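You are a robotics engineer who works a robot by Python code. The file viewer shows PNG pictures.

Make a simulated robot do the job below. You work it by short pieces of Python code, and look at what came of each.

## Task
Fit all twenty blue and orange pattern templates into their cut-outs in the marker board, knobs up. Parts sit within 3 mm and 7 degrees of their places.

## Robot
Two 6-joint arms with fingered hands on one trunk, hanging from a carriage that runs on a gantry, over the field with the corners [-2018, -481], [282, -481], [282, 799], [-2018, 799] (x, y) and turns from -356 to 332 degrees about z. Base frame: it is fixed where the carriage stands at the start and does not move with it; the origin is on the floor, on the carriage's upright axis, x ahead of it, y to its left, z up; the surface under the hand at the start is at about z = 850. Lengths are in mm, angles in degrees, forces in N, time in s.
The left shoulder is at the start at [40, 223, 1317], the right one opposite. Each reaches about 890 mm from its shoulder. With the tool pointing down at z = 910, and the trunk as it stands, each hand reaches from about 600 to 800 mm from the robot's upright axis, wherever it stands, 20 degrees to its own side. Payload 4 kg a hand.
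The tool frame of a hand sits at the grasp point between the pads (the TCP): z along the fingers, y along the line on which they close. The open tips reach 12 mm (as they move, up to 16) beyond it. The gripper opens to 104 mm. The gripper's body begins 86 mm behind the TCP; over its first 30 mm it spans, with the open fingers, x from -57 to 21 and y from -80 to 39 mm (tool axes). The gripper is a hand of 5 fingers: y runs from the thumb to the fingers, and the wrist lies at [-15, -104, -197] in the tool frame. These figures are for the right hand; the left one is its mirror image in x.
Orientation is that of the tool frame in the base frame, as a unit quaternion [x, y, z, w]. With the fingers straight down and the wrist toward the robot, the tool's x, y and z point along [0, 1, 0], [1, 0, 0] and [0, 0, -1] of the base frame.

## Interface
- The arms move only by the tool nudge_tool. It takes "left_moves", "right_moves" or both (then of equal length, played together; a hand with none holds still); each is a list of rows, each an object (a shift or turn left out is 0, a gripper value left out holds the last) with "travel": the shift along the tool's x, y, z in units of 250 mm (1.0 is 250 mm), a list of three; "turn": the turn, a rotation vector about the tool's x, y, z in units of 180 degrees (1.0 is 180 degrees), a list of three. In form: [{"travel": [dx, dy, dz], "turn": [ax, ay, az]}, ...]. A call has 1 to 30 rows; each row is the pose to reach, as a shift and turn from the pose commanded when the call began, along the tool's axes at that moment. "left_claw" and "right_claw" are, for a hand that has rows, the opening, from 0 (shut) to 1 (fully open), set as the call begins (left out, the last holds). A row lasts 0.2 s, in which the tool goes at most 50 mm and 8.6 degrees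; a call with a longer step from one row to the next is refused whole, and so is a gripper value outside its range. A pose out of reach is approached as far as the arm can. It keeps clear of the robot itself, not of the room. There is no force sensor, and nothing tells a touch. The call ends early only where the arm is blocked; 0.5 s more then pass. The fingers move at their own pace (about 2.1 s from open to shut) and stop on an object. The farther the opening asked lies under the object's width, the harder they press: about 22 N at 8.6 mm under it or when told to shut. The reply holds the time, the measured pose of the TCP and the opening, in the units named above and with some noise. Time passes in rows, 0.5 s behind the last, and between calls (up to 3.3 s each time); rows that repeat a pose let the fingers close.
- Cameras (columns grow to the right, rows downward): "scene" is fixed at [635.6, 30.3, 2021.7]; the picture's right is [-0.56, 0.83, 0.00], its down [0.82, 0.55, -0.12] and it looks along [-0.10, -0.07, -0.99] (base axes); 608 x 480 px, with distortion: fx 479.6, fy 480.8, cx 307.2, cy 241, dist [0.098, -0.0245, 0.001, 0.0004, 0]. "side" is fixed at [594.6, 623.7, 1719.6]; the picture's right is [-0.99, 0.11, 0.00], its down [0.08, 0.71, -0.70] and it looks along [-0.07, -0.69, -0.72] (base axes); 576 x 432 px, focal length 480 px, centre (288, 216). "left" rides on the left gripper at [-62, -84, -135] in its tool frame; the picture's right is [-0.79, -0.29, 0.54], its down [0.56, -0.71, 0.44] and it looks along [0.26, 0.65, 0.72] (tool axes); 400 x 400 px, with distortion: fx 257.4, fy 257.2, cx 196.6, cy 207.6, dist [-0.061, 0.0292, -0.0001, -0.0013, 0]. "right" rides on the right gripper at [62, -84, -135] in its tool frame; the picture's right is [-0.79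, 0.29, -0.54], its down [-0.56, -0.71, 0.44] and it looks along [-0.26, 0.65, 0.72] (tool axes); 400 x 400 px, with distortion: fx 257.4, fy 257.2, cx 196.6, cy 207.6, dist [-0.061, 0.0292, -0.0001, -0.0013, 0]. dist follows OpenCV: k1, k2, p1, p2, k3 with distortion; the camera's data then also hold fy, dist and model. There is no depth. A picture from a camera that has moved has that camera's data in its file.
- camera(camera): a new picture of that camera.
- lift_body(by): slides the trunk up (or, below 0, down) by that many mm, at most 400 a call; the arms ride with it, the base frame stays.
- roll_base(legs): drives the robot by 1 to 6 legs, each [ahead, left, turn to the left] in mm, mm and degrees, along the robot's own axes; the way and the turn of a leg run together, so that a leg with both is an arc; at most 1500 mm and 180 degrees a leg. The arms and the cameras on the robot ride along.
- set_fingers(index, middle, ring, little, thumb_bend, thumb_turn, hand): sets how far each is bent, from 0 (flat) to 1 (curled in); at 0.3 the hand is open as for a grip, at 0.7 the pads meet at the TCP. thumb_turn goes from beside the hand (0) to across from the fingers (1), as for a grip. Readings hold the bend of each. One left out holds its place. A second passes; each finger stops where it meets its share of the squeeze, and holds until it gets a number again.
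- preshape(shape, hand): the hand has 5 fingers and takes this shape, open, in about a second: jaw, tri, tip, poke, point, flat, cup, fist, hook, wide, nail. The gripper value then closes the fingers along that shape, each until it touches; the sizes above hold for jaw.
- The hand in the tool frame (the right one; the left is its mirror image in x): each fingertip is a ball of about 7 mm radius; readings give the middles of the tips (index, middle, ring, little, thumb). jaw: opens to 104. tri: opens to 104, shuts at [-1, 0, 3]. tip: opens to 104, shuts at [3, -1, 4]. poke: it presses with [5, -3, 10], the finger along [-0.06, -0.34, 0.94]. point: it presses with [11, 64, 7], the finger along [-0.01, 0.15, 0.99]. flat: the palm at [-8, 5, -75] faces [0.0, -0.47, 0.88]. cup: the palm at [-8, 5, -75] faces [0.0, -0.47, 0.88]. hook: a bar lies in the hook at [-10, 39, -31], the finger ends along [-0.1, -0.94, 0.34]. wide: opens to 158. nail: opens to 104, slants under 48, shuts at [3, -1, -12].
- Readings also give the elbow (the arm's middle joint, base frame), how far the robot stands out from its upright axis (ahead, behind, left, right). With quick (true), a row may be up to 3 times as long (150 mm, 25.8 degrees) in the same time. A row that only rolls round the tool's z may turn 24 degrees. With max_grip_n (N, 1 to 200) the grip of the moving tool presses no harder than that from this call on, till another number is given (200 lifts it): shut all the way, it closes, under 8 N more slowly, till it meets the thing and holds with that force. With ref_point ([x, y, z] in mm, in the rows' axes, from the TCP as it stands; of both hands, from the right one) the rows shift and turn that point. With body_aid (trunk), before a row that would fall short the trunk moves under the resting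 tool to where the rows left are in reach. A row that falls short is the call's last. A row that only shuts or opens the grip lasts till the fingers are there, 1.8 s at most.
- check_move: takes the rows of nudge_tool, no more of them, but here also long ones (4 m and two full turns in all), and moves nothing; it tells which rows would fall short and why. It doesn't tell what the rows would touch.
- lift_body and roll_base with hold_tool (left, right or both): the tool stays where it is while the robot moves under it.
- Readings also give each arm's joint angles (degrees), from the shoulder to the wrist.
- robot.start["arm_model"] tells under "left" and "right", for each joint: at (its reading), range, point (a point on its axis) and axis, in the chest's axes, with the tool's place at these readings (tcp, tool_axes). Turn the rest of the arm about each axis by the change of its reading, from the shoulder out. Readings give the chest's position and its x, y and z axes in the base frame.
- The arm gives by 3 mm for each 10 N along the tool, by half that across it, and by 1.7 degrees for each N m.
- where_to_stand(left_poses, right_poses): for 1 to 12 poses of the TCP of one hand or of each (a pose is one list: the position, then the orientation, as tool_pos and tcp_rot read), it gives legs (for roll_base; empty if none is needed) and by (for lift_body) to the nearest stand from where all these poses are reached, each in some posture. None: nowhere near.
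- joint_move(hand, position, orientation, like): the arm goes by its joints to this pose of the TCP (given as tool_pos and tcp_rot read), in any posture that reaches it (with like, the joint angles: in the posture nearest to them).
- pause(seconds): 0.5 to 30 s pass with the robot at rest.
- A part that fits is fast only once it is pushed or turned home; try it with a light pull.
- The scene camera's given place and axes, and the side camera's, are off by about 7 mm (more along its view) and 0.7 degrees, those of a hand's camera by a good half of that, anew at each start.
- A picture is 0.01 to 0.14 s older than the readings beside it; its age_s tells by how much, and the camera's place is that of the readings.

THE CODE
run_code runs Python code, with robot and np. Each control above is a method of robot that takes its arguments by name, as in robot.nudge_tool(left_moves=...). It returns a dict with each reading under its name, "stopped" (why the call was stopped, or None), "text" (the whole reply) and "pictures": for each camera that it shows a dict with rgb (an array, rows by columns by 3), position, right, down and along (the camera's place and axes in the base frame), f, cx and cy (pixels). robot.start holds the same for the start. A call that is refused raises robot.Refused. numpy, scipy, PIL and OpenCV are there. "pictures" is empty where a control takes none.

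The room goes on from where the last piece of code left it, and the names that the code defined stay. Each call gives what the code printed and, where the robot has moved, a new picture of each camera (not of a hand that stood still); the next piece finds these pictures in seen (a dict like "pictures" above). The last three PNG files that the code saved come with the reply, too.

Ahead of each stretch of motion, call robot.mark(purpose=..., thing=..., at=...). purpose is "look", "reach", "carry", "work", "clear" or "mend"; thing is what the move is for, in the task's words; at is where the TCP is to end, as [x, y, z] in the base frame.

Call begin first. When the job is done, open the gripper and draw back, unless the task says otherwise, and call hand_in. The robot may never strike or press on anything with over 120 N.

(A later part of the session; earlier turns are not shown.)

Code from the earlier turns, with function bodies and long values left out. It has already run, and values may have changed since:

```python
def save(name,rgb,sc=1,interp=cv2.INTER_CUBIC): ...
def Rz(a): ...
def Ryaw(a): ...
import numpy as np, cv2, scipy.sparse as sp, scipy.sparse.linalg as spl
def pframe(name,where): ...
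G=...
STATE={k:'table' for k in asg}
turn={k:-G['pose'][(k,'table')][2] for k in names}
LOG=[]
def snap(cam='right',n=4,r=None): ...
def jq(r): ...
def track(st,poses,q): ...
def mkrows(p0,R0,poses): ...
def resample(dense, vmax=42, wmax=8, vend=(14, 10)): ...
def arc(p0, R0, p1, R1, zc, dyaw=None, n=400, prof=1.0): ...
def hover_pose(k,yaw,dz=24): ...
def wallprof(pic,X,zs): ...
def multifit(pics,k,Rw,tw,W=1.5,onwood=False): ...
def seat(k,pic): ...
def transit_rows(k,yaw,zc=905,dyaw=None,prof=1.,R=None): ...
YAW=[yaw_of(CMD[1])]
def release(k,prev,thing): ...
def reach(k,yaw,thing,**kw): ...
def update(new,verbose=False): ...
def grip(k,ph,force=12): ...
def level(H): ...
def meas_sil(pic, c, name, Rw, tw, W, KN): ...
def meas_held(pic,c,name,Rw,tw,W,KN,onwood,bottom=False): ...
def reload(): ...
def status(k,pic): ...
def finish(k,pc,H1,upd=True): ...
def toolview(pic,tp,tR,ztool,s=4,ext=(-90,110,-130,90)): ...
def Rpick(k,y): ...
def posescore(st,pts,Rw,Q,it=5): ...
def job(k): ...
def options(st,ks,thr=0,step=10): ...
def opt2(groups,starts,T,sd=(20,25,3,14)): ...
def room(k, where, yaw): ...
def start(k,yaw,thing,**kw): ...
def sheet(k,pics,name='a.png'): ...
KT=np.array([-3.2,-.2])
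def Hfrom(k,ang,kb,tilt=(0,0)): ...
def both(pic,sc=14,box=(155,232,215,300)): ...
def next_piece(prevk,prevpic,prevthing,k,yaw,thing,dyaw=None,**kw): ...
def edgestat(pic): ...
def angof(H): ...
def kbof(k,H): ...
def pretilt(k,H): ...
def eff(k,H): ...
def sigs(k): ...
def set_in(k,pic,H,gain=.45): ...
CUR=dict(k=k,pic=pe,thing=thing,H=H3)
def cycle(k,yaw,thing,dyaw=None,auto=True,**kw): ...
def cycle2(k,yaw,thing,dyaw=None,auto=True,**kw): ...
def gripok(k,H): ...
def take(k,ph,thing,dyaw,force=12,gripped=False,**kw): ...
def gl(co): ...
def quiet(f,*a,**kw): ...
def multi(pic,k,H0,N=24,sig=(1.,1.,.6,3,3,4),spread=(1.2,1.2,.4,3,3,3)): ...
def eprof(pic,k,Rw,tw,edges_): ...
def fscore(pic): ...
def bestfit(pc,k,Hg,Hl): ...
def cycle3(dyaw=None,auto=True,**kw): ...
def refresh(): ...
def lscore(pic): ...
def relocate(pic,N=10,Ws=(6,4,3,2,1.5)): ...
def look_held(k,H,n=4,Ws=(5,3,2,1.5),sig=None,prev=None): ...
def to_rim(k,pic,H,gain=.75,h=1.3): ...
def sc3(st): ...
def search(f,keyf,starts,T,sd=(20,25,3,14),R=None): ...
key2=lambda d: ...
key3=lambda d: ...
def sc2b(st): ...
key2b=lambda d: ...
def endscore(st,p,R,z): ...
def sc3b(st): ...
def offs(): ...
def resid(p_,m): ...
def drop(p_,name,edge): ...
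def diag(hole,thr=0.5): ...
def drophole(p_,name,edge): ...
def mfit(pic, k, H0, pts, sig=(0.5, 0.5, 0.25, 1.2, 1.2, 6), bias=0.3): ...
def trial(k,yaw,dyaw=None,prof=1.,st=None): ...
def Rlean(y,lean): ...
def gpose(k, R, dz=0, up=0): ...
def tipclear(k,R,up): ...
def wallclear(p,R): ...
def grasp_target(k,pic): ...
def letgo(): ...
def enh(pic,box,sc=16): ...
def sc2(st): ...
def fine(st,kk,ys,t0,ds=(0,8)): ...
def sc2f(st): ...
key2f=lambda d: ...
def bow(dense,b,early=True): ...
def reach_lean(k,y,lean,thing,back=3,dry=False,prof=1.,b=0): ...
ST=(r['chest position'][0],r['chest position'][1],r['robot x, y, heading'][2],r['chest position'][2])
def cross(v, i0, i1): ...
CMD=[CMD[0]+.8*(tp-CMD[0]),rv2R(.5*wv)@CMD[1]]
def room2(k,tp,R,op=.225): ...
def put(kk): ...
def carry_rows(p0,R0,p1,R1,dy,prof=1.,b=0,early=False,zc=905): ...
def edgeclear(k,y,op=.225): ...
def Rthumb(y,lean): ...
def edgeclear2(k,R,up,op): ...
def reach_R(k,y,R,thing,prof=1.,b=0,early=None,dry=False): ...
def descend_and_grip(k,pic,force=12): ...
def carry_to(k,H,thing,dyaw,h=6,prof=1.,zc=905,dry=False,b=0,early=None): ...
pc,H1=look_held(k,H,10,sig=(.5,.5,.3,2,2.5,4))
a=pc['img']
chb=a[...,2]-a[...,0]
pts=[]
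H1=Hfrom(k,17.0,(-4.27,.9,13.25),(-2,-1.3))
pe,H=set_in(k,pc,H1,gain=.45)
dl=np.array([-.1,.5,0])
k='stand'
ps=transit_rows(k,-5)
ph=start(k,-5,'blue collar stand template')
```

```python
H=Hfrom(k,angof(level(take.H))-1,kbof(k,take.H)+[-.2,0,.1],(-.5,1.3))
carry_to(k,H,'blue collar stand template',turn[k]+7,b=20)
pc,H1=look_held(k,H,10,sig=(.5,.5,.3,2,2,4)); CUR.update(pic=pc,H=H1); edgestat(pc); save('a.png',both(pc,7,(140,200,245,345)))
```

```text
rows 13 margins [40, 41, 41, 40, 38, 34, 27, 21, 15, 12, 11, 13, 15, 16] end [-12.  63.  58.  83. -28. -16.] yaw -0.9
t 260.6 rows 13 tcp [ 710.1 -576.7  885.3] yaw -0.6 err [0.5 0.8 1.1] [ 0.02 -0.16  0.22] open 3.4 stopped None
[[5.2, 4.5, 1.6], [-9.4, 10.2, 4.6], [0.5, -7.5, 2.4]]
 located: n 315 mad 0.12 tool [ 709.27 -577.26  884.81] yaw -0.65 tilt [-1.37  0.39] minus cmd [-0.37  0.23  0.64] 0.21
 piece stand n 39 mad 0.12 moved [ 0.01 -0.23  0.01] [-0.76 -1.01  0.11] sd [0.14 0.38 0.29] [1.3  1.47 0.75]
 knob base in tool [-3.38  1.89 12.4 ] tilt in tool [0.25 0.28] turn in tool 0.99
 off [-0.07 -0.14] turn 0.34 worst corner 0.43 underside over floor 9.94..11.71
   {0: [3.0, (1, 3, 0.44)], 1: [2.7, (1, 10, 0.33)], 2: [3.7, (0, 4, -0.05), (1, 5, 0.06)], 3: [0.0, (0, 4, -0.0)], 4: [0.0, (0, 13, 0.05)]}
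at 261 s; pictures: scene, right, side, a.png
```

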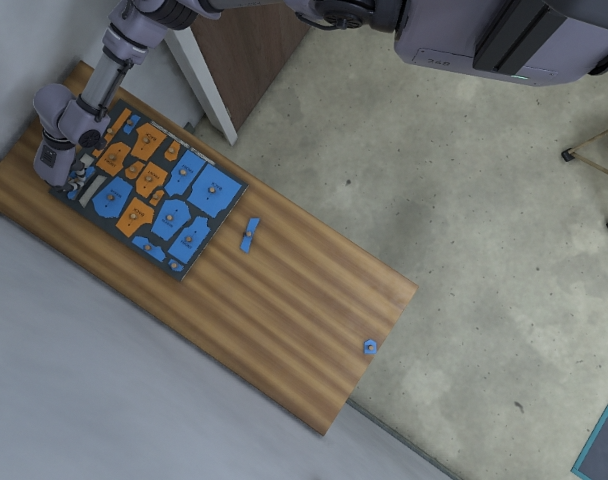

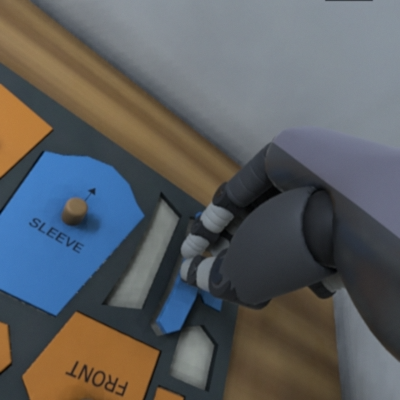

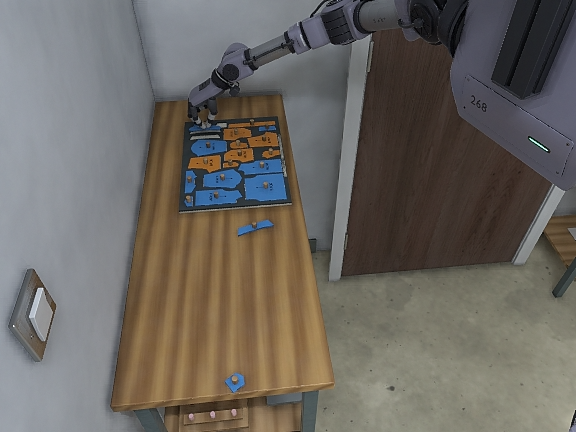

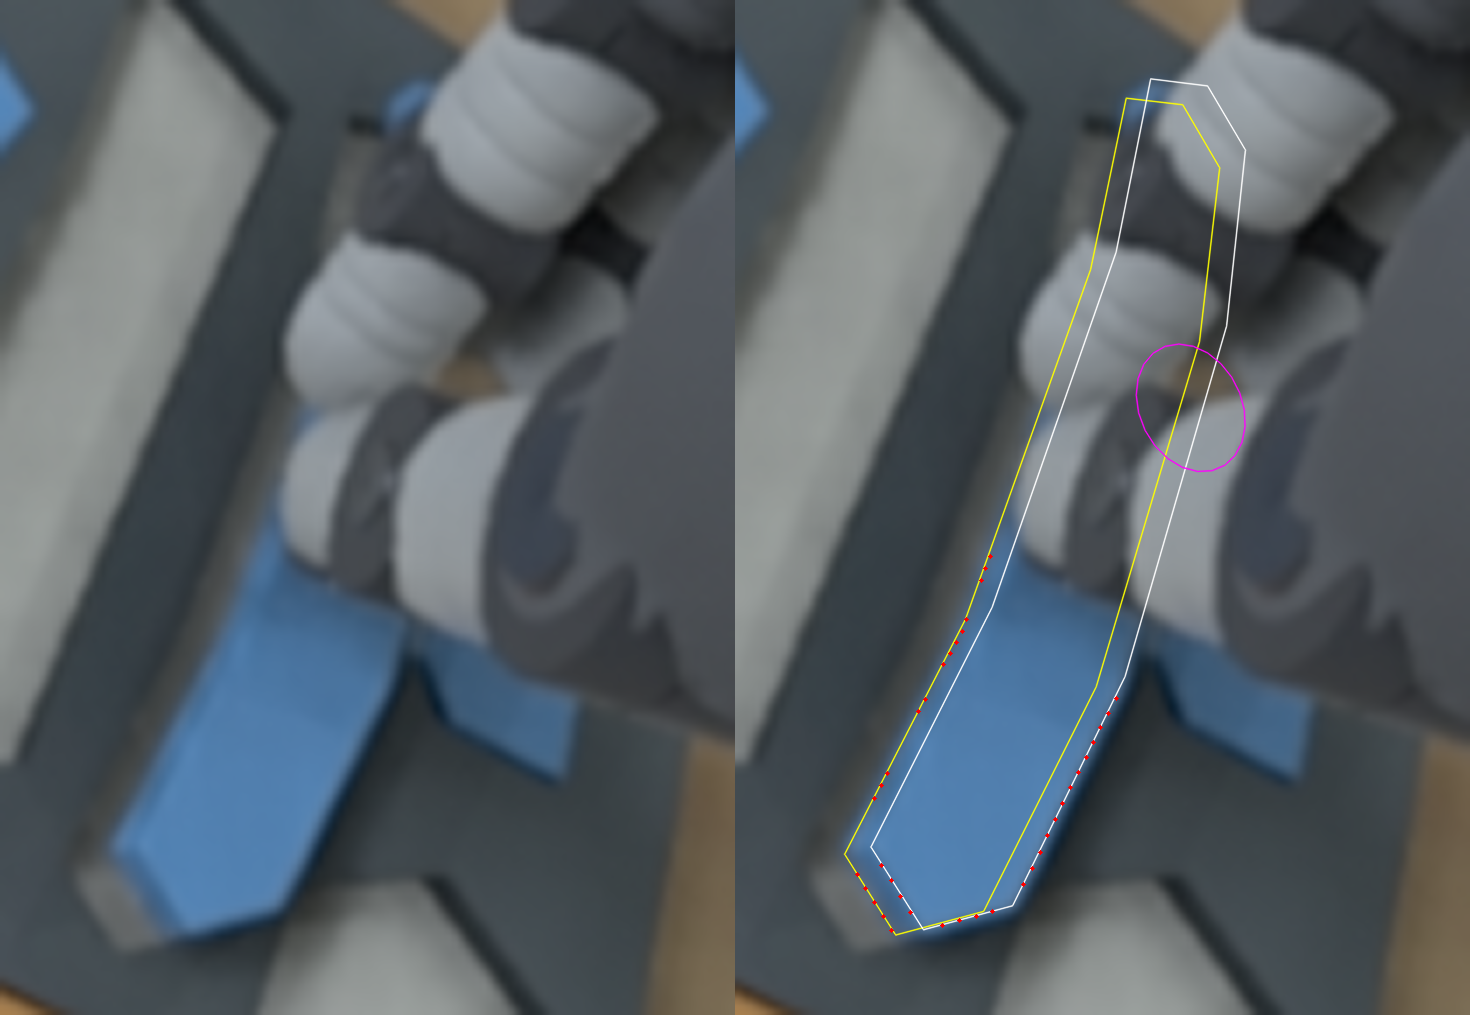

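```python
pe,H=set_in(k,pc,H1,gain=.45); CUR.update(k=k,pic=pe,H=H); edgestat(pe); save('a.png',both(pe,7,(140,200,245,345))); print(room2(k,*CMD))
```

```text
t 261.9 rows 4 tcp [ 710.6 -577.2  873.1] yaw -1.0 err [ 0.7  0.2 -0.4] [-0.12 -0.31  0.11] open 3.5 stopped None
 located: n 304 mad 0.14 tool [ 710.49 -577.66  874.26] yaw -1.14 tilt [-0.5  -0.09] minus cmd [ 0.63 -0.26  0.8 ] -0.05
 piece stand n 39 mad 0.08 moved [-0.02 -0.09 -0.02] [ 0.67 -0.55  1.09] sd [0.16 0.32 0.38] [1.14 1.4  0.72]
 knob base in tool [-3.36  1.96 12.42] tilt in tool [-0.44 -0.25] turn in tool 2.07
 off [ 0.97 -0.34] turn 0.93 worst corner 1.47 underside over floor -0.39..0.86
   {0: [1.3, (1, 2, -0.3)], 1: [0.7, (0, 14, 0.04), (1, 2, 0.7)], 2: [0.8, (0, 4, -0.03)], 3: [0.0, (0, 4, 0.0)], 4: [0.0, (0, 13, 0.01)]}
[22.6, 5.9, 30.0]
at 262 s; pictures: scene, right, side, a.png
```

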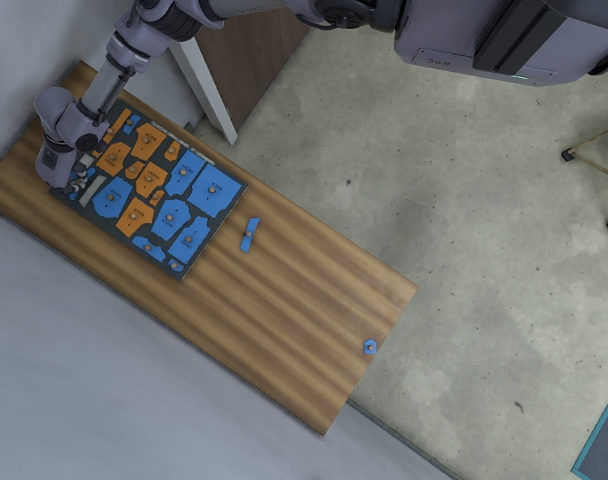

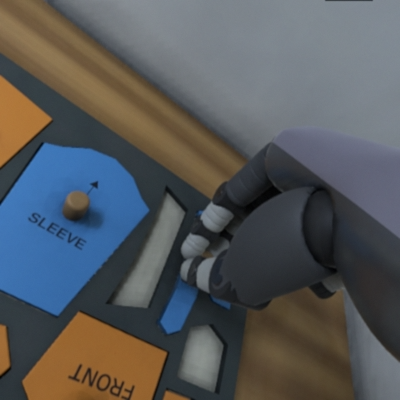

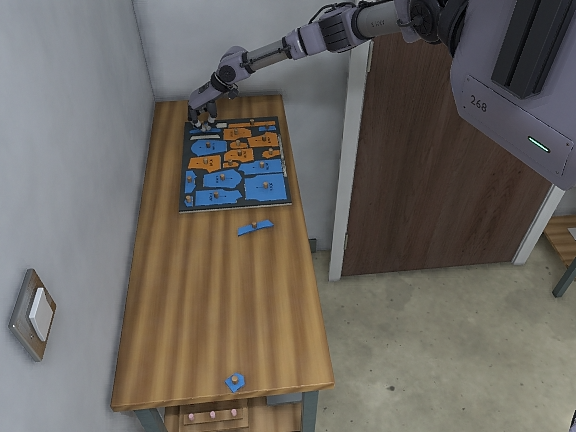

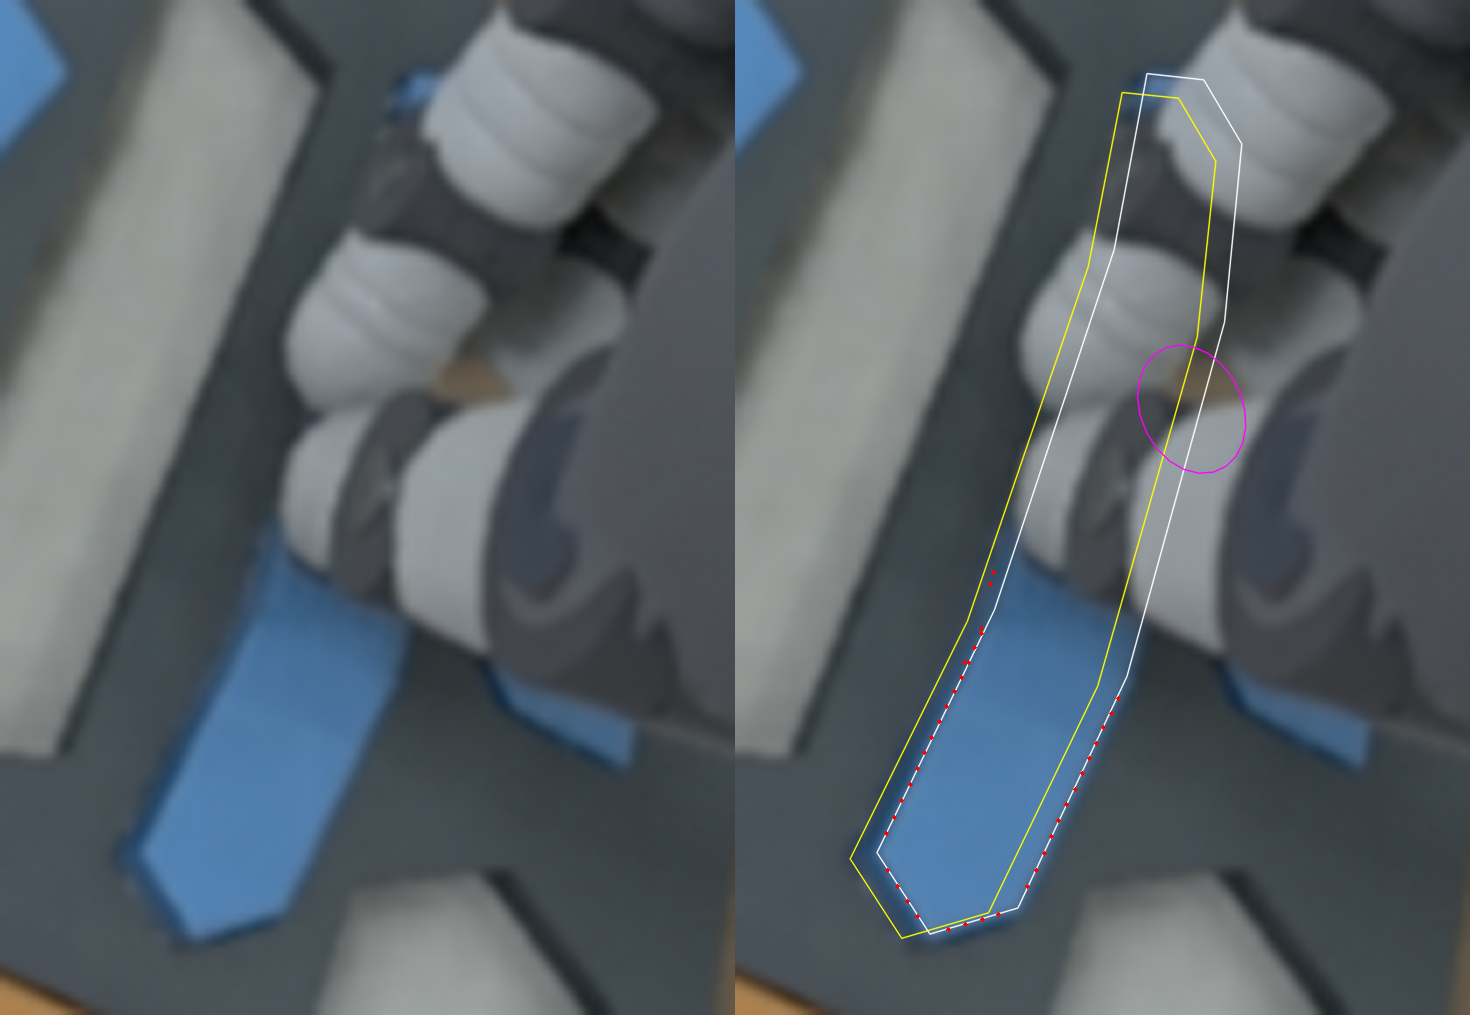

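```python
k='collar'; trial(k,-8,turn[k]+2); trial(k,-8,turn[k]+8)
letgo(); im0=both(CUR['rel'],5,(140,200,245,345))
ph=start(k,-8,'blue collar template'); CUR.update(k=k,thing='blue collar template',ph=ph)
take.pg,take.H=grip(k,ph,12); edgestat(take.pg); assert gripok(k,take.H)
H=Hfrom(k,angof(level(take.H))-1,kbof(k,take.H)+[-.2,0,.1],(-.5,1.3))
carry_to(k,H,'blue collar template',turn[k]+5,b=20)
pc,H1=look_held(k,H,10,sig=(.5,.5,.3,2,2,4)); CUR.update(pic=pc,H=H1); edgestat(pc); save('a.png',im0); save('b.png',both(pc,6.5,(135,195,250,350)))
```

```text
collar -8 reach -17 carry [-18, -14, -12, -10, -7, -4, -1, 0, -1, -6, -88, -103, -101] [ -92.  118.   49. -107.  -13.  273.] room 96.7 24.5
collar -8 reach -17 carry [-18, -14, -12, -9, -6, -3, 0, 1, -1, -55, -91, -100, -99] [ -94.  118.   47. -108.  -18.  271.] room 96.7 27.4
t 263.6 rows 1 tcp [ 710.5 -577.3  872.9] yaw -1.0 err [ 0.6  0.1 -0.6] [-0.12 -0.31  0.11] open 26.9 stopped None
 located: n 302 mad 0.14 tool [ 710.35 -577.77  873.96] yaw -1.17 tilt [-0.43 -0.1 ] minus cmd [ 0.5  -0.37  0.51] -0.09
 piece stand n 39 mad 0.19 moved [-1.33  0.1  -0.24] [-0.43 -0.03 -0.26] sd [0.25 0.42 0.86] [1.21 1.19 0.64]
 off [-0.35 -0.35] turn 0.67 worst corner 0.97 underside over floor -0.33..-0.17
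room 96.7 7.8
path margin -17
Traceback (most recent call last):
  File "code178", line 3, in <module>
    ph=start(k,-8,'blue collar template'); CUR.update(k=k,thing='blue collar template',ph=ph)
  File "code69", line 19, in start
    ph=reach(k,yaw,thing,**kw); update([ph]); return ph
  File "code56", line 11, in reach
    ps=transit_rows(k,yaw,**kw); sc,Q=track(ST,ps,jq(LOG[-1])); print('path margin %.0f'%sc.min()); assert sc.min()>0
                                                                                                           ^^^^^^^^^^
AssertionError
at 264 s; pictures: scene, right, side
```

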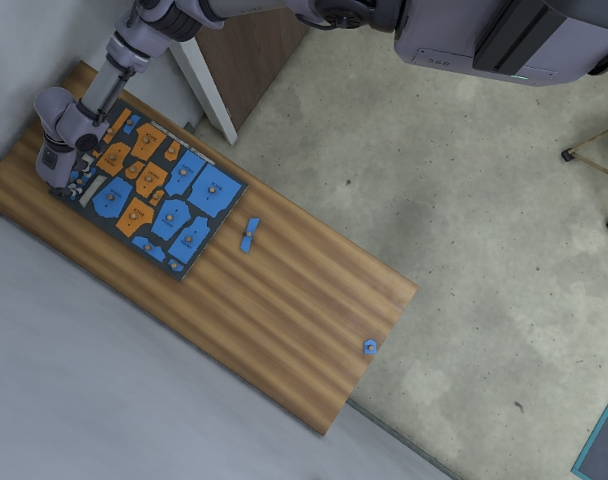

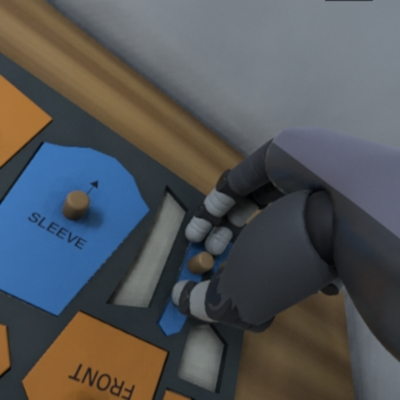

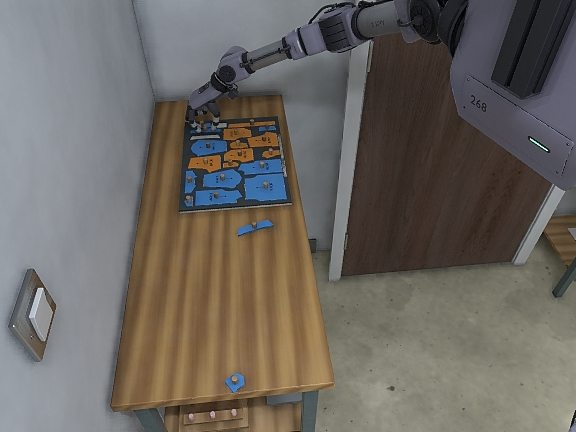

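```python
def bestpath(p0,R0,p1,R1,dy,q0,last=None,vend=(8,10),profs=(1,.75,1.35),bs=(0,25,50,80),goal=16):
    out=[]
    for b in bs:
        for prof in profs:
            for early in ((None,) if b==0 else (True,None,False)):
                ps=resample(bow(arc(p0,R0,p1,R1,905,dy,prof=prof),b,early),vend=vend); sc,Q=track(ST,ps+([last] if last else []),q0); step=np.abs(np.diff(np.vstack([q0,Q]),axis=0)).max()
                out.append((np.minimum(np.sort(sc)[:3],goal).mean()-b*.02-abs(np.log(prof))*1.5-max(step-26,0)*.2,b,prof,early,sc,Q,ps,step))
    o_=max(out,key=lambda a:a[0]); print('b',o_[1],'prof',o_[2],o_[3],o_[4].round(0).astype(int).tolist(),'step %.0f'%o_[7],o_[5][-1].round(0)); return o_
for y in (-8,-14):
    hp,hR=hover_pose(k,y); o1=bestpath(*CMD,hp,hR,y-YAW[0],jq(LOG[-1]),(hp-[0,0,24],hR))
    R1=Rz(turn[k]+6)@hR; p1=np.r_[G['cen']['collar'],885]-R1@np.r_[KT,0]; o2=bestpath(hp-[0,0,24],hR,p1,R1,turn[k]+6,o1[5][-1],(p1-[0,0,11],R1),(5,8)); print(room(k,'board',y+turn[k]+3))
```

```text
b 80 prof 1 True [17, 16, 20, 24, 27, 31, 35, 39, 36, 31, 27, 24, 23, 25, 30] step 14 [-19.   9. 114. -13. -65.  38.]
b 0 prof 1 None [27, 23, 24, 27, 30, 34, 30, 25, 19, 16, 16, 17, 18, 18] step 14 [-16.  59.  68.  44. -30.  35.]
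8.9
b 80 prof 1 True [17, 16, 20, 24, 28, 32, 36, 41, 36, 31, 27, 25, 24, 26, 30] step 15 [-17.   7. 113. -18. -67.  42.]
b 0 prof 1 None [28, 24, 25, 27, 30, 34, 33, 30, 26, 22, 21, 21, 21, 21] step 11 [-15.  58.  69.  37. -33.  45.]
6.6
at 264 s; pictures: none, as the robot has not moved
```

```python
ph=reach_R(k,-8,Ryaw(-8),'blue collar template',b=80,early=True); update([ph]); CUR.update(k=k,thing='blue collar template',ph=ph)
take.pg,take.H=grip(k,ph,12); edgestat(take.pg); assert gripok(k,take.H)
H=Hfrom(k,angof(level(take.H))-1,kbof(k,take.H)+[-.2,0,.1],(-.5,1.3))
carry_to(k,H,'blue collar template',turn[k]+5,b=15)
pc,H1=look_held(k,H,10,sig=(.5,.5,.3,2,2,4)); CUR.update(pic=pc,H=H1); edgestat(pc); save('b.png',both(pc,6.5,(135,195,250,350)))
```

```text
margins [17, 16, 20, 24, 27, 31, 35, 39, 36, 31, 27, 24, 23, 25, 30]
t 266.9 rows 14 tcp [ 589.4 -174.1  893.1] yaw -7.7 err [-0.1 -0.1  0.7] [ 0.16 -0.01  0.3 ] open 24.0 stopped None
 located: n 203 mad 0.13 tool [ 589.77 -174.34  892.39] yaw -7.89 tilt [-0.14 -0.13] minus cmd [ 0.24 -0.36 -0.02] 0.11
t 268.0 rows 3 tcp [ 590.3 -174.6  867.6] yaw -7.7 err [ 1.  -0.9 -0.9] [ 0.16 -0.01  0.3 ] open 24.0 stopped None
t 269.7 rows 2 tcp [ 590.2 -174.8  867.6] yaw -7.7 err [ 0.9 -1.1 -0.9] [ 0.16 -0.01  0.3 ] open 4.8 stopped None
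[[5.3, 5.7, 3.0], [-10.0, 10.6, 3.7], [0.1, -9.2, 3.1]]
 located: n 85 mad 0.12 tool [ 589.4  -173.62  867.88] yaw -7.85 tilt [-0.03 -0.11] minus cmd [ 0.08  0.11 -0.58] 0.15
 piece collar n 64 mad 0.08 moved [ 1.18 -0.77  0.13] [-0.05 -0.53 -3.8 ] sd [0.1  0.15 0.22] [0.45 0.36 0.22]
 knob base in tool [-4.12  1.33 11.84] tilt in tool [ 0.11 -0.52] turn in tool 19.84
   {0: [3.9, (0, 1, 0.1)], 1: [3.9, (0, 15, -0.24)], 2: [0.0, (0, 15, -0.02)], 3: [0.0, (0, 9, -0.03)], 4: [0.0, (0, 9, -0.0)], 5: [3.6, (0, 15, -0.04)]}
rows 13 margins [27, 24, 25, 28, 31, 35, 36, 29, 23, 19, 17, 17, 17, 17] end [-18.  59.  69.  39. -29.  41.] yaw -18.8
t 272.8 rows 13 tcp [ 711.7 -549.6  885. ] yaw -18.8 err [-0.9 -1.4  1.3] [0.07 0.06 0.03] open 4.2 stopped None
[[6.3, 5.5, 4.6], [-10.0, 10.6, 3.7], [0.6, -8.4, 2.0]]
 located: n 364 mad 0.12 tool [ 711.28 -549.57  883.82] yaw -18.95 tilt [-0.96  0.96] minus cmd [-1.32 -1.35  0.14] -0.12
 piece collar n 90 mad 0.43 moved [ 0.12 -0.2   0.06] [-0.97  0.51 -0.07] sd [0.11 0.27 0.28] [1.42 0.43 0.38]
 knob base in tool [-4.65  1.48 11.89] tilt in tool [0.59 1.46] turn in tool 18.78
 off [-1.36 -1.82] turn -0.20 worst corner 2.40 underside over floor 9.70..10.98
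   {0: [3.8, (0, 1, 0.2), (1, 8, 0.32)], 1: [3.9, (0, 15, -0.46), (1, 20, 0.31)], 2: [0.0, (0, 15, 0.02)], 4: [0.0, (0, 8, 0.01)], 5: [3.7, (0, 10, -0.31), (1, 13, 0.47)]}
at 273 s; pictures: scene, right, side, b.png
```

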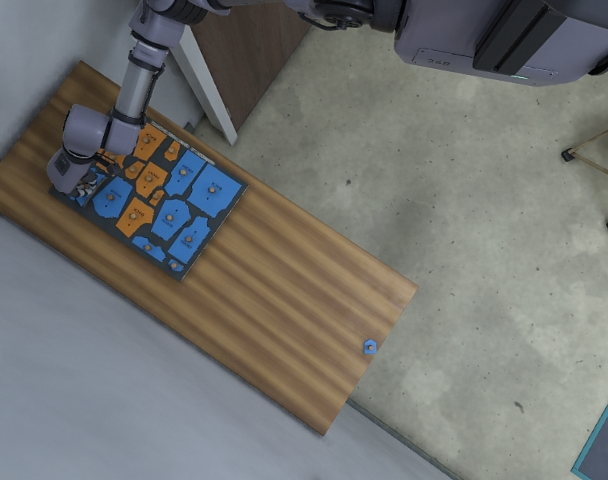

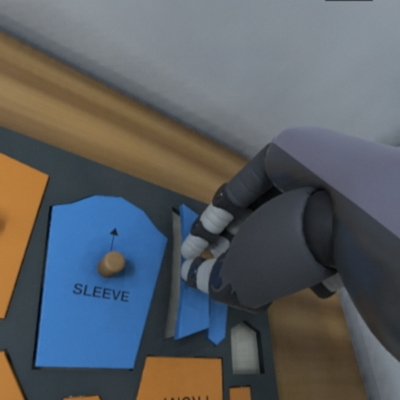

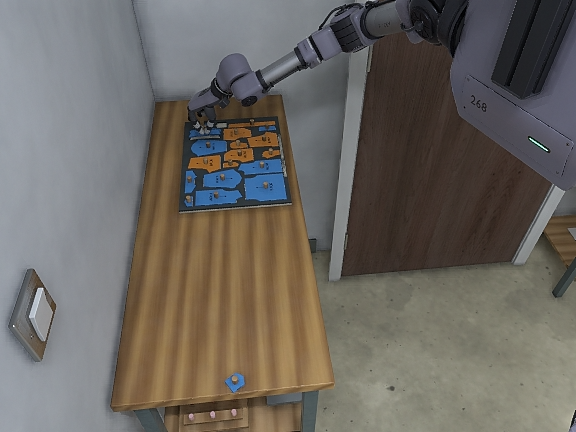

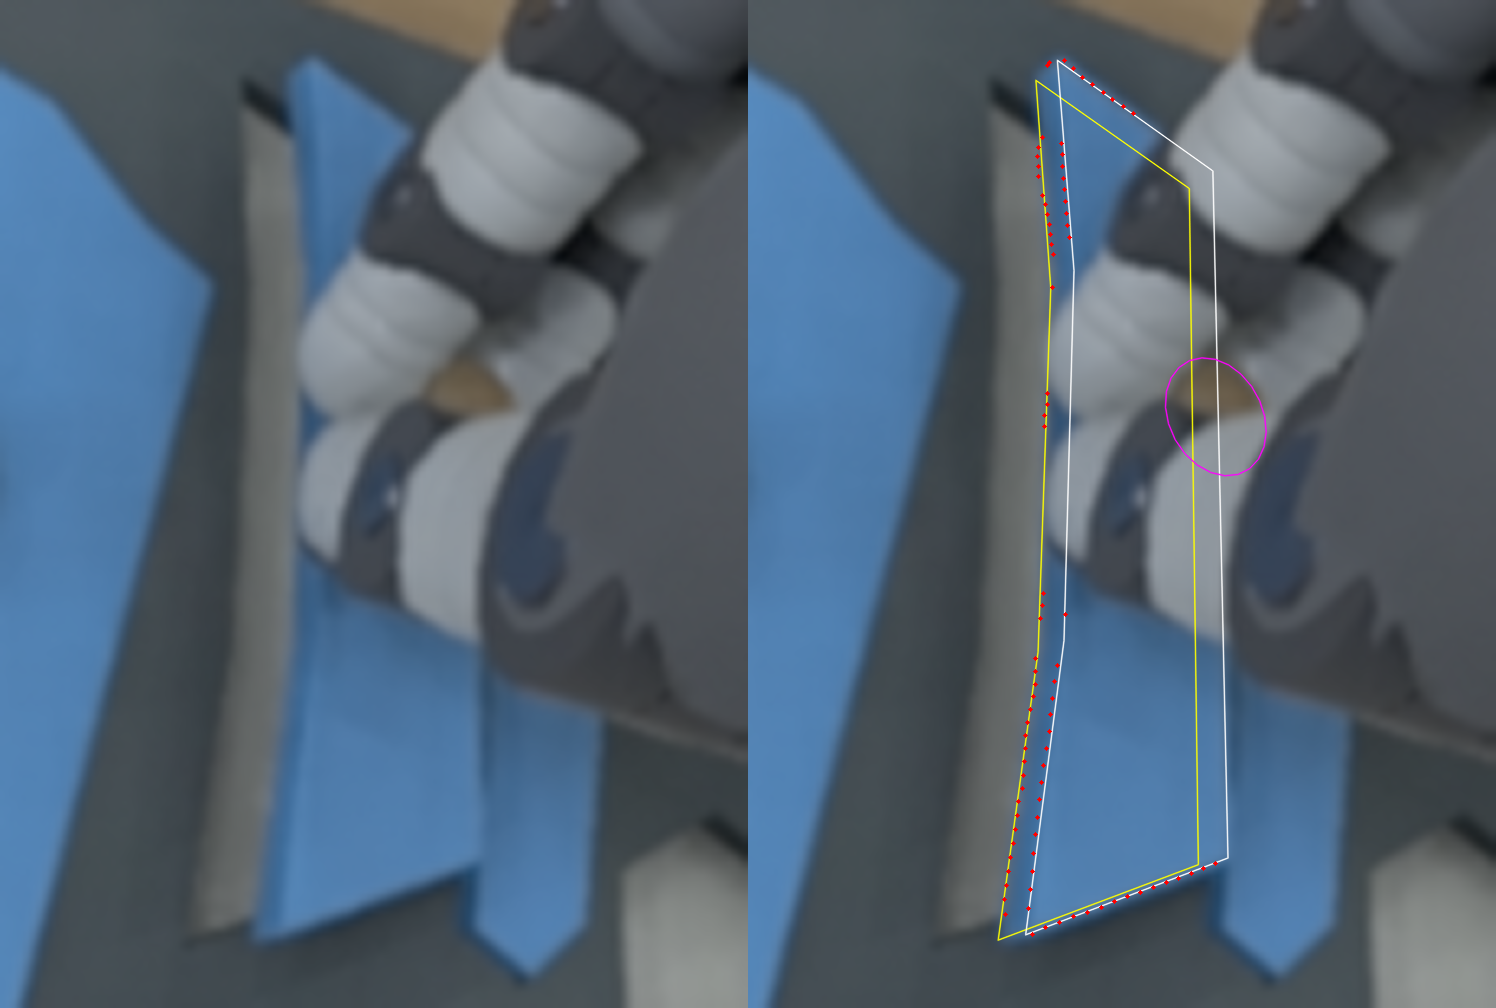

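```python
pe,H=set_in(k,pc,H1,gain=.45); CUR.update(k=k,pic=pe,H=H); edgestat(pe); save('b.png',both(pe,6.5,(135,195,250,350))); print(room2(k,*CMD))
```

```text
t 273.9 rows 3 tcp [ 713.5 -548.2  875. ] yaw -19.0 err [ 0.5 -0.8  1.8] [-0.12  0.06 -0.24] open 4.1 stopped None
 located: n 337 mad 0.12 tool [ 713.18 -548.21  873.6 ] yaw -18.98 tilt [-1.57  0.07] minus cmd [ 0.14 -0.77  0.45] -0.25
 piece collar n 98 mad 0.20 moved [-0.22 -0.1   0.03] [ 0.76 -0.16  0.2 ] sd [0.09 0.21 0.34] [0.75 0.45 0.3 ]
 knob base in tool [-4.69  1.29 11.85] tilt in tool [-0.18  1.56] turn in tool 18.97
 off [ 0.53 -0.12] turn 0.00 worst corner 0.54 underside over floor -0.07..0.37
   {0: [1.4, (0, 1, -0.31), (1, 2, 0.09)], 1: [1.3, (0, 15, -0.03), (1, 17, 0.34)], 2: [0.0, (0, 15, -0.0), (1, 1, -0.09)], 3: [0.0, (0, 9, 0.02)], 4: [0.0, (0, 7, -0.01), (1, 1, -0.94)], 5: [1.4, (0, 11, -0.01), (1, 19, 0.5)]}
[26.7, 10.5, 25.0]
at 274 s; pictures: scene, right, side, b.png
```

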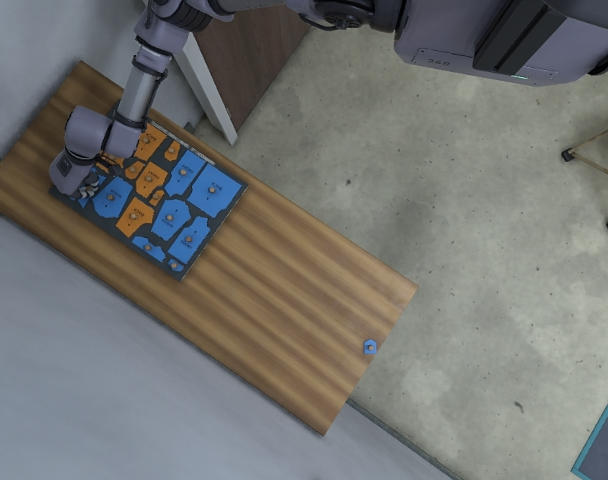

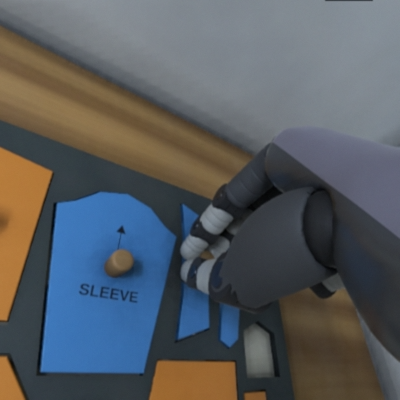

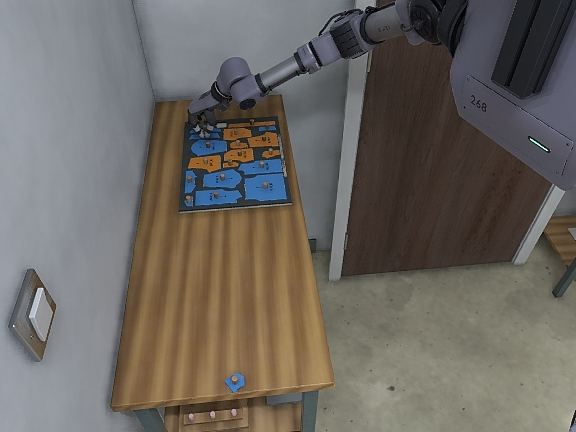

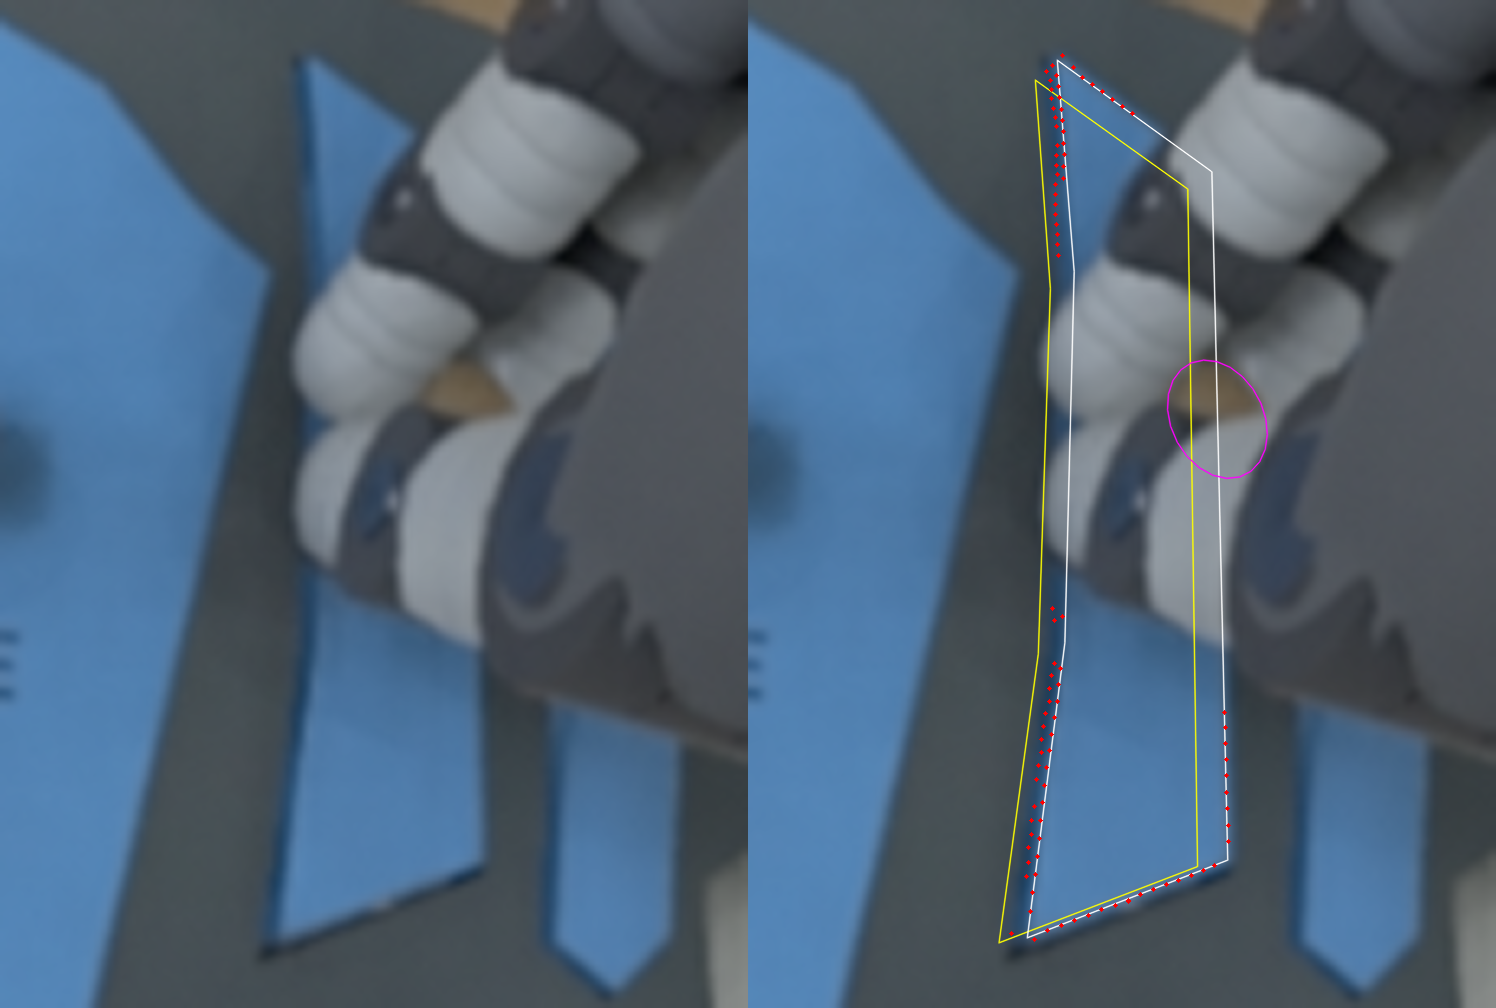

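```python
k='pocket'; plans={}
for y in (110,118,126):
    hp,hR=hover_pose(k,y); o1=bestpath(*CMD,hp,hR,y-YAW[0],jq(LOG[-1]),(hp-[0,0,24],hR),profs=(1,1.35,.75),bs=(0,40,80))
    dy=turn[k]-360+5; R1=Rz(dy)@hR; p1=np.r_[G['cen']['pocket'],885]-R1@np.r_[KT,0]; o2=bestpath(hp-[0,0,24],hR,p1,R1,dy,o1[5][-1],(p1-[0,0,11],R1),(5,8),profs=(1,.8,1.25),bs=(0,40)); print(y,room(k,'board',y+dy)); plans[y]=(o1,o2)
```

```text
b 0 prof 0.75 None [16, 13, 11, 10, 11, 14, 19, 25, 33, 41, 40, 41, 38, 31, 26, 22, 20, 13, 7, 2, 0, 0, 2] step 12 [ 37. -15.  53.  24. -84. -81.]
b 40 prof 1.25 True [0, 0, 6, 12, 19, 25, 30, 34, 38, 41, 39, 38, 37, 36, 37, 37, 38, 39, 40, 41, 40, 39, 37, 35, 33, 30, 27, 23, 19, 17, 16] step 11 [  7.  49.  51.  14. -76. 102.]
110 23.5
b 0 prof 0.75 None [16, 13, 11, 9, 10, 12, 16, 22, 29, 37, 41, 41, 41, 34, 27, 22, 18, 16, 15, 9, 5, 3, 3, 6] step 12 [ 41. -15.  45.  26. -86. -88.]
b 40 prof 1.25 True [4, 4, 9, 15, 21, 24, 27, 31, 36, 41, 40, 39, 37, 37, 37, 37, 38, 39, 40, 39, 38, 38, 38, 36, 34, 32, 28, 25, 22, 20, 18] step 12 [  1.  50.  57.  16. -72.  99.]
118 27.5
b 0 prof 0.75 None [16, 13, 10, 9, 9, 11, 16, 22, 28, 37, 40, 40, 40, 32, 25, 20, 16, 13, 13, 12, 8, 7, 8, 8] step 12 [ 47. -14.  35.  27. -86. -96.]
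b 40 prof 1.25 True [8, 7, 12, 17, 18, 20, 23, 28, 33, 38, 41, 40, 39, 38, 38, 37, 34, 33, 33, 34, 34, 33, 33, 34, 35, 33, 30, 27, 24, 22, 21] step 13 [ -5.  52.  61.  18. -67.  96.]
126 30.2
at 274 s; pictures: none, as the robot has not moved
```

```python
ps,g,R,Q=reach_R(k,126,Ryaw(126),'',prof=.75,dry=True)
r=robot.check_move(right_moves=mkrows(*CMD,ps+[(g,R)])); print(r['text'][:200]); assert not r.get('right hand would fall short')
letgo()
ph=reach_R(k,126,Ryaw(126),'blue pocket template',prof=.75); update([ph]); CUR.update(k=k,thing='blue pocket template',ph=ph); print(lscore(ph))
assert lscore(ph)[1]>15
take.pg,take.H=grip(k,ph,12); edgestat(take.pg); print(gripok(k,take.H)); sheet(k,[ph,take.pg])
```

```text
margins [16, 13, 10, 9, 9, 11, 16, 22, 28, 37, 40, 40, 40, 32, 25, 20, 16, 13, 13, 12, 8, 7, 8, 8]
every row is in reach
right fingertips at the last pose, as now bent (base frame): [[638.0, 213.0, 866.0], [648.0, 227.0, 865.0], [670.0, 225.0, 935.0], [685.0, 232.0, 940.0], [652.0, 205.0, 867.0]]
t 275.5 rows 1 tcp [ 713.5 -548.1  874.9] yaw -19.0 err [ 0.5 -0.7  1.7] [-0.12  0.06 -0.24] open 24.2 stopped None
 located: n 310 mad 0.11 tool [ 713.1  -548.08  873.4 ] yaw -19.02 tilt [-1.57  0.07] minus cmd [ 0.05 -0.65  0.25] -0.28
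 piece collar n 81 mad 0.30 moved [-0.58 -0.24  0.18] [ 0.11 -0.13  0.25] sd [0.14 0.41 0.65] [1.42 0.71 0.41]
 off [-0.02 -0.33] turn 0.25 worst corner 0.53 underside over floor 0.07..0.30
margins [16, 13, 10, 9, 9, 11, 16, 22, 28, 37, 40, 40, 40, 32, 25, 20, 16, 13, 13, 12, 8, 7, 8, 8]
t 280.7 rows 23 tcp [646.5 212.5 892.1] yaw 125.7 err [ 0.5  0.8 -0.3] [-0.11 -0.04 -0.25] open 24.1 stopped None
 located: n 31 mad 0.06 tool [646.69 211.72 891.78] yaw 125.98 tilt [-0.05  0.05] minus cmd [ 0.67  0.06 -0.61] -0.02
(30.068849757370707, 31)
t 281.9 rows 3 tcp [645.5 211.4 869.6] yaw 126.1 err [-0.1 -0.3  0.9] [-0.14  0.07  0.11] open 24.1 stopped None
t 283.6 rows 2 tcp [645.2 211.6 869.1] yaw 126.1 err [-0.4 -0.1  0.4] [-0.14  0.07  0.11] open 3.9 stopped None
[[6.1, 5.0, 3.7], [-9.8, 8.7, 3.5], [-0.3, -9.0, 2.0]]
 located: n 1 mad 0.00 tool [645.56 211.68 868.71] yaw 126.00 tilt [-0.  0.] minus cmd [ 0.  0. -0.] 0.00
 piece pocket n 13 mad 0.05 moved [0.04 1.33 0.01] [ 0.01  0.03 -5.12] sd [0.28 0.28 0.25] [0.7  0.7  1.88]
 knob base in tool [-4.31  0.6  12.78] tilt in tool [-0.02 -0.03] turn in tool 82.90
   {1: [0.0, (0, 2, -0.01)], 2: [3.5, (0, 9, 0.02)], 3: [3.8, (0, 2, -0.19)]}
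True
at 284 s; pictures: scene, right, side, a.png
```

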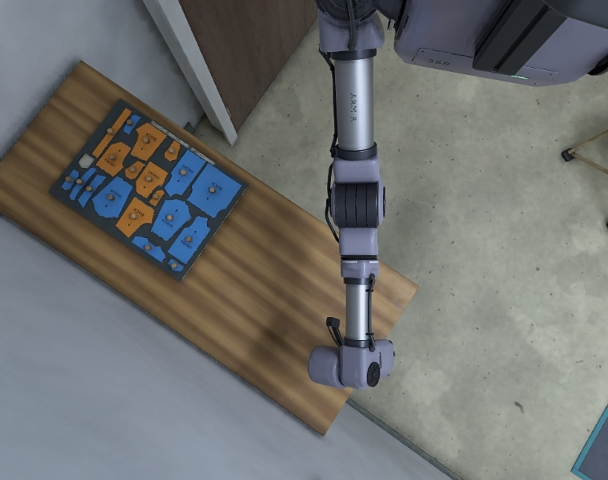

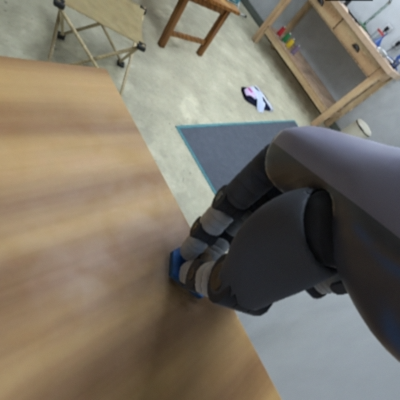

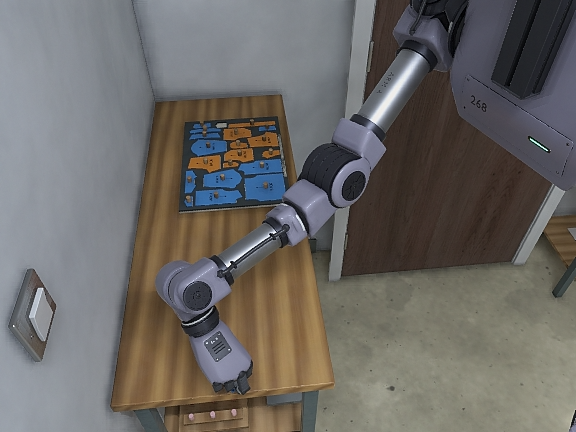

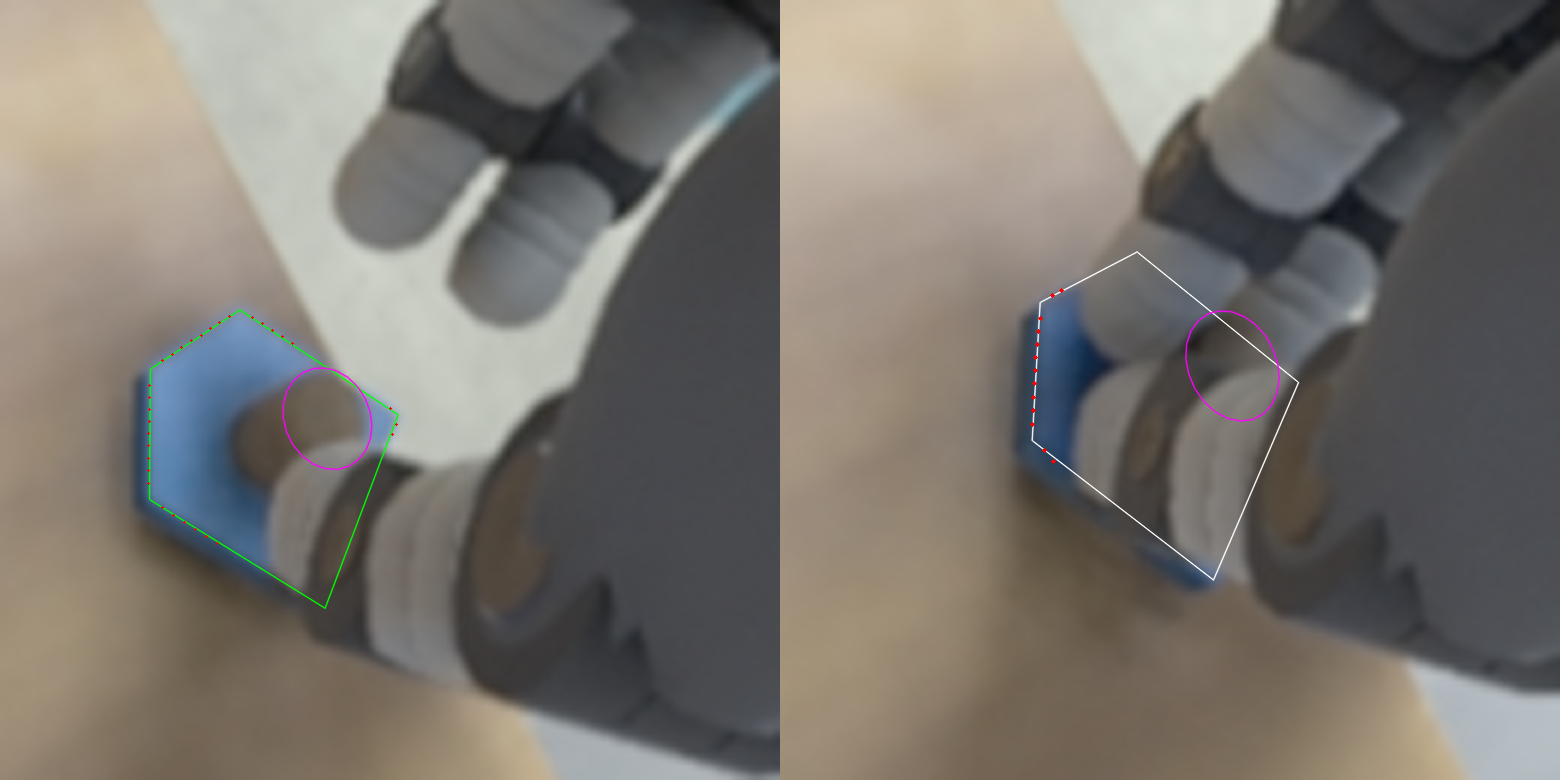

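```python
fsc=snap('scene',12); fsi=snap('side',12)
for p_ in (fsc,fsi): p_['d']=np.zeros(6)
for kk in STATE:
    if STATE[kk]=='board':
        Rw,tw=pframe(kk,'board')
        try: multifit([fsc,fsi],kk,Rw,tw)
        except Exception as e: print(kk,'fit failed',e)
H=Hfrom(k,angof(level(take.H))-1,kbof(k,take.H)+[-.1,0,.05],(-.5,1.3))
ps=carry_to(k,H,'blue pocket template',turn[k]-360+6,prof=1.25,b=40,early=True,dry=True); print(robot.check_move(right_moves=mkrows(*CMD,ps[:30]))['text'][:200], mkrows(*CMD,ps)[-1])
```

```text
opockA [13, 4] off [0.38 0.68] turn 1.91 top over board 2.21 sd [0.24 1.5  3.19]
cuffA [10, 7] off [0.43 1.21] turn 1.64 top over board 1.09 sd [0.26 0.64 1.  ]
fly [5, 3] off [-0.51 -0.05] turn 2.70 top over board 0.79 sd [0.4  0.83 1.32]
frontB [60, 47] off [0.43 0.16] turn 0.14 top over board 1.48 sd [0.1  0.12 0.25]
sleeveA [46, 28] off [ 0.14 -0.5 ] turn -0.01 top over board 0.88 sd [0.11 0.22 0.36]
sleeveB [48, 30] off [-0.48  0.1 ] turn 0.57 top over board 1.35 sd [0.11 0.17 0.35]
yoke [29, 25] off [ 0.68 -0.57] turn 0.09 top over board 0.59 sd [0.11 0.32 0.53]
stand [24, 5] off [-0.35 -0.25] turn 0.01 top over board 1.48 sd [0.23 0.48 0.82]
frontA [47, 16] off [0.47 1.66] turn 0.07 top over board 1.91 sd [0.16 0.21 0.48]
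obackA [35, 16] off [ 0.12 -0.5 ] turn 0.20 top over board 0.99 sd [0.18 0.3  0.5 ]
ofrontA [34, 16] off [-0.02  1.4 ] turn 0.12 top over board 1.35 sd [0.16 0.47 0.82]
flap [8, 3] off [0.47 0.2 ] turn -0.60 top over board 1.30 sd [0.28 0.47 1.05]
collar [24, 16] off [-0.15 -0.76] turn -0.09 top over board 0.60 sd [0.21 0.3  0.48]
ofrontB [37, 8] off [-0.46  0.29] turn 0.71 top over board 1.80 sd [0.14 0.42 0.92]
obackB [38, 15] off [0.36 0.6 ] turn 0.74 top over board 1.80 sd [0.13 0.3  0.6 ]
back [70, 46] off [-0.12  1.04] turn 0.22 top over board 1.66 sd [0.08 0.14 0.31]
band [26, 15] off [-0.32  0.52] turn 0.45 top over board 0.63 sd [0.28 0.32 0.47]
opockB [13, 6] off [-0.23  1.38] turn -1.71 top over board 2.59 sd [0.39 0.62 1.18]
cuffB [11, 6] off [-0.84  0.61] turn 2.00 top over board 2.02 sd [0.27 0.69 1.08]
rows 30 margins [8, 7, 12, 17, 18, 20, 24, 28, 33, 38, 41, 40, 39, 38, 37, 36, 33, 33, 33, 34, 34, 33, 33, 34, 35, 33, 30, 27, 24, 22, 21] end [ -5.  52.  61.  16. -67.  96.] yaw -81.9
every row is in reach
right fingertips at the last pose, as now bent (base frame): [[675.0, -610.0, 881.0], [659.0, -616.0, 882.0], [642.0, -601.0, 947.0], [626.0, -600.0, 952.0], [667.0, -595.0, 883. {'travel': [1.8499269676731334, -2.6973059235687447, -0.06352692113320836], 'turn': [0.008293916633314058, -0.011850727461340497, 1.154890418599204]}
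at 284 s; pictures: scene, side
```

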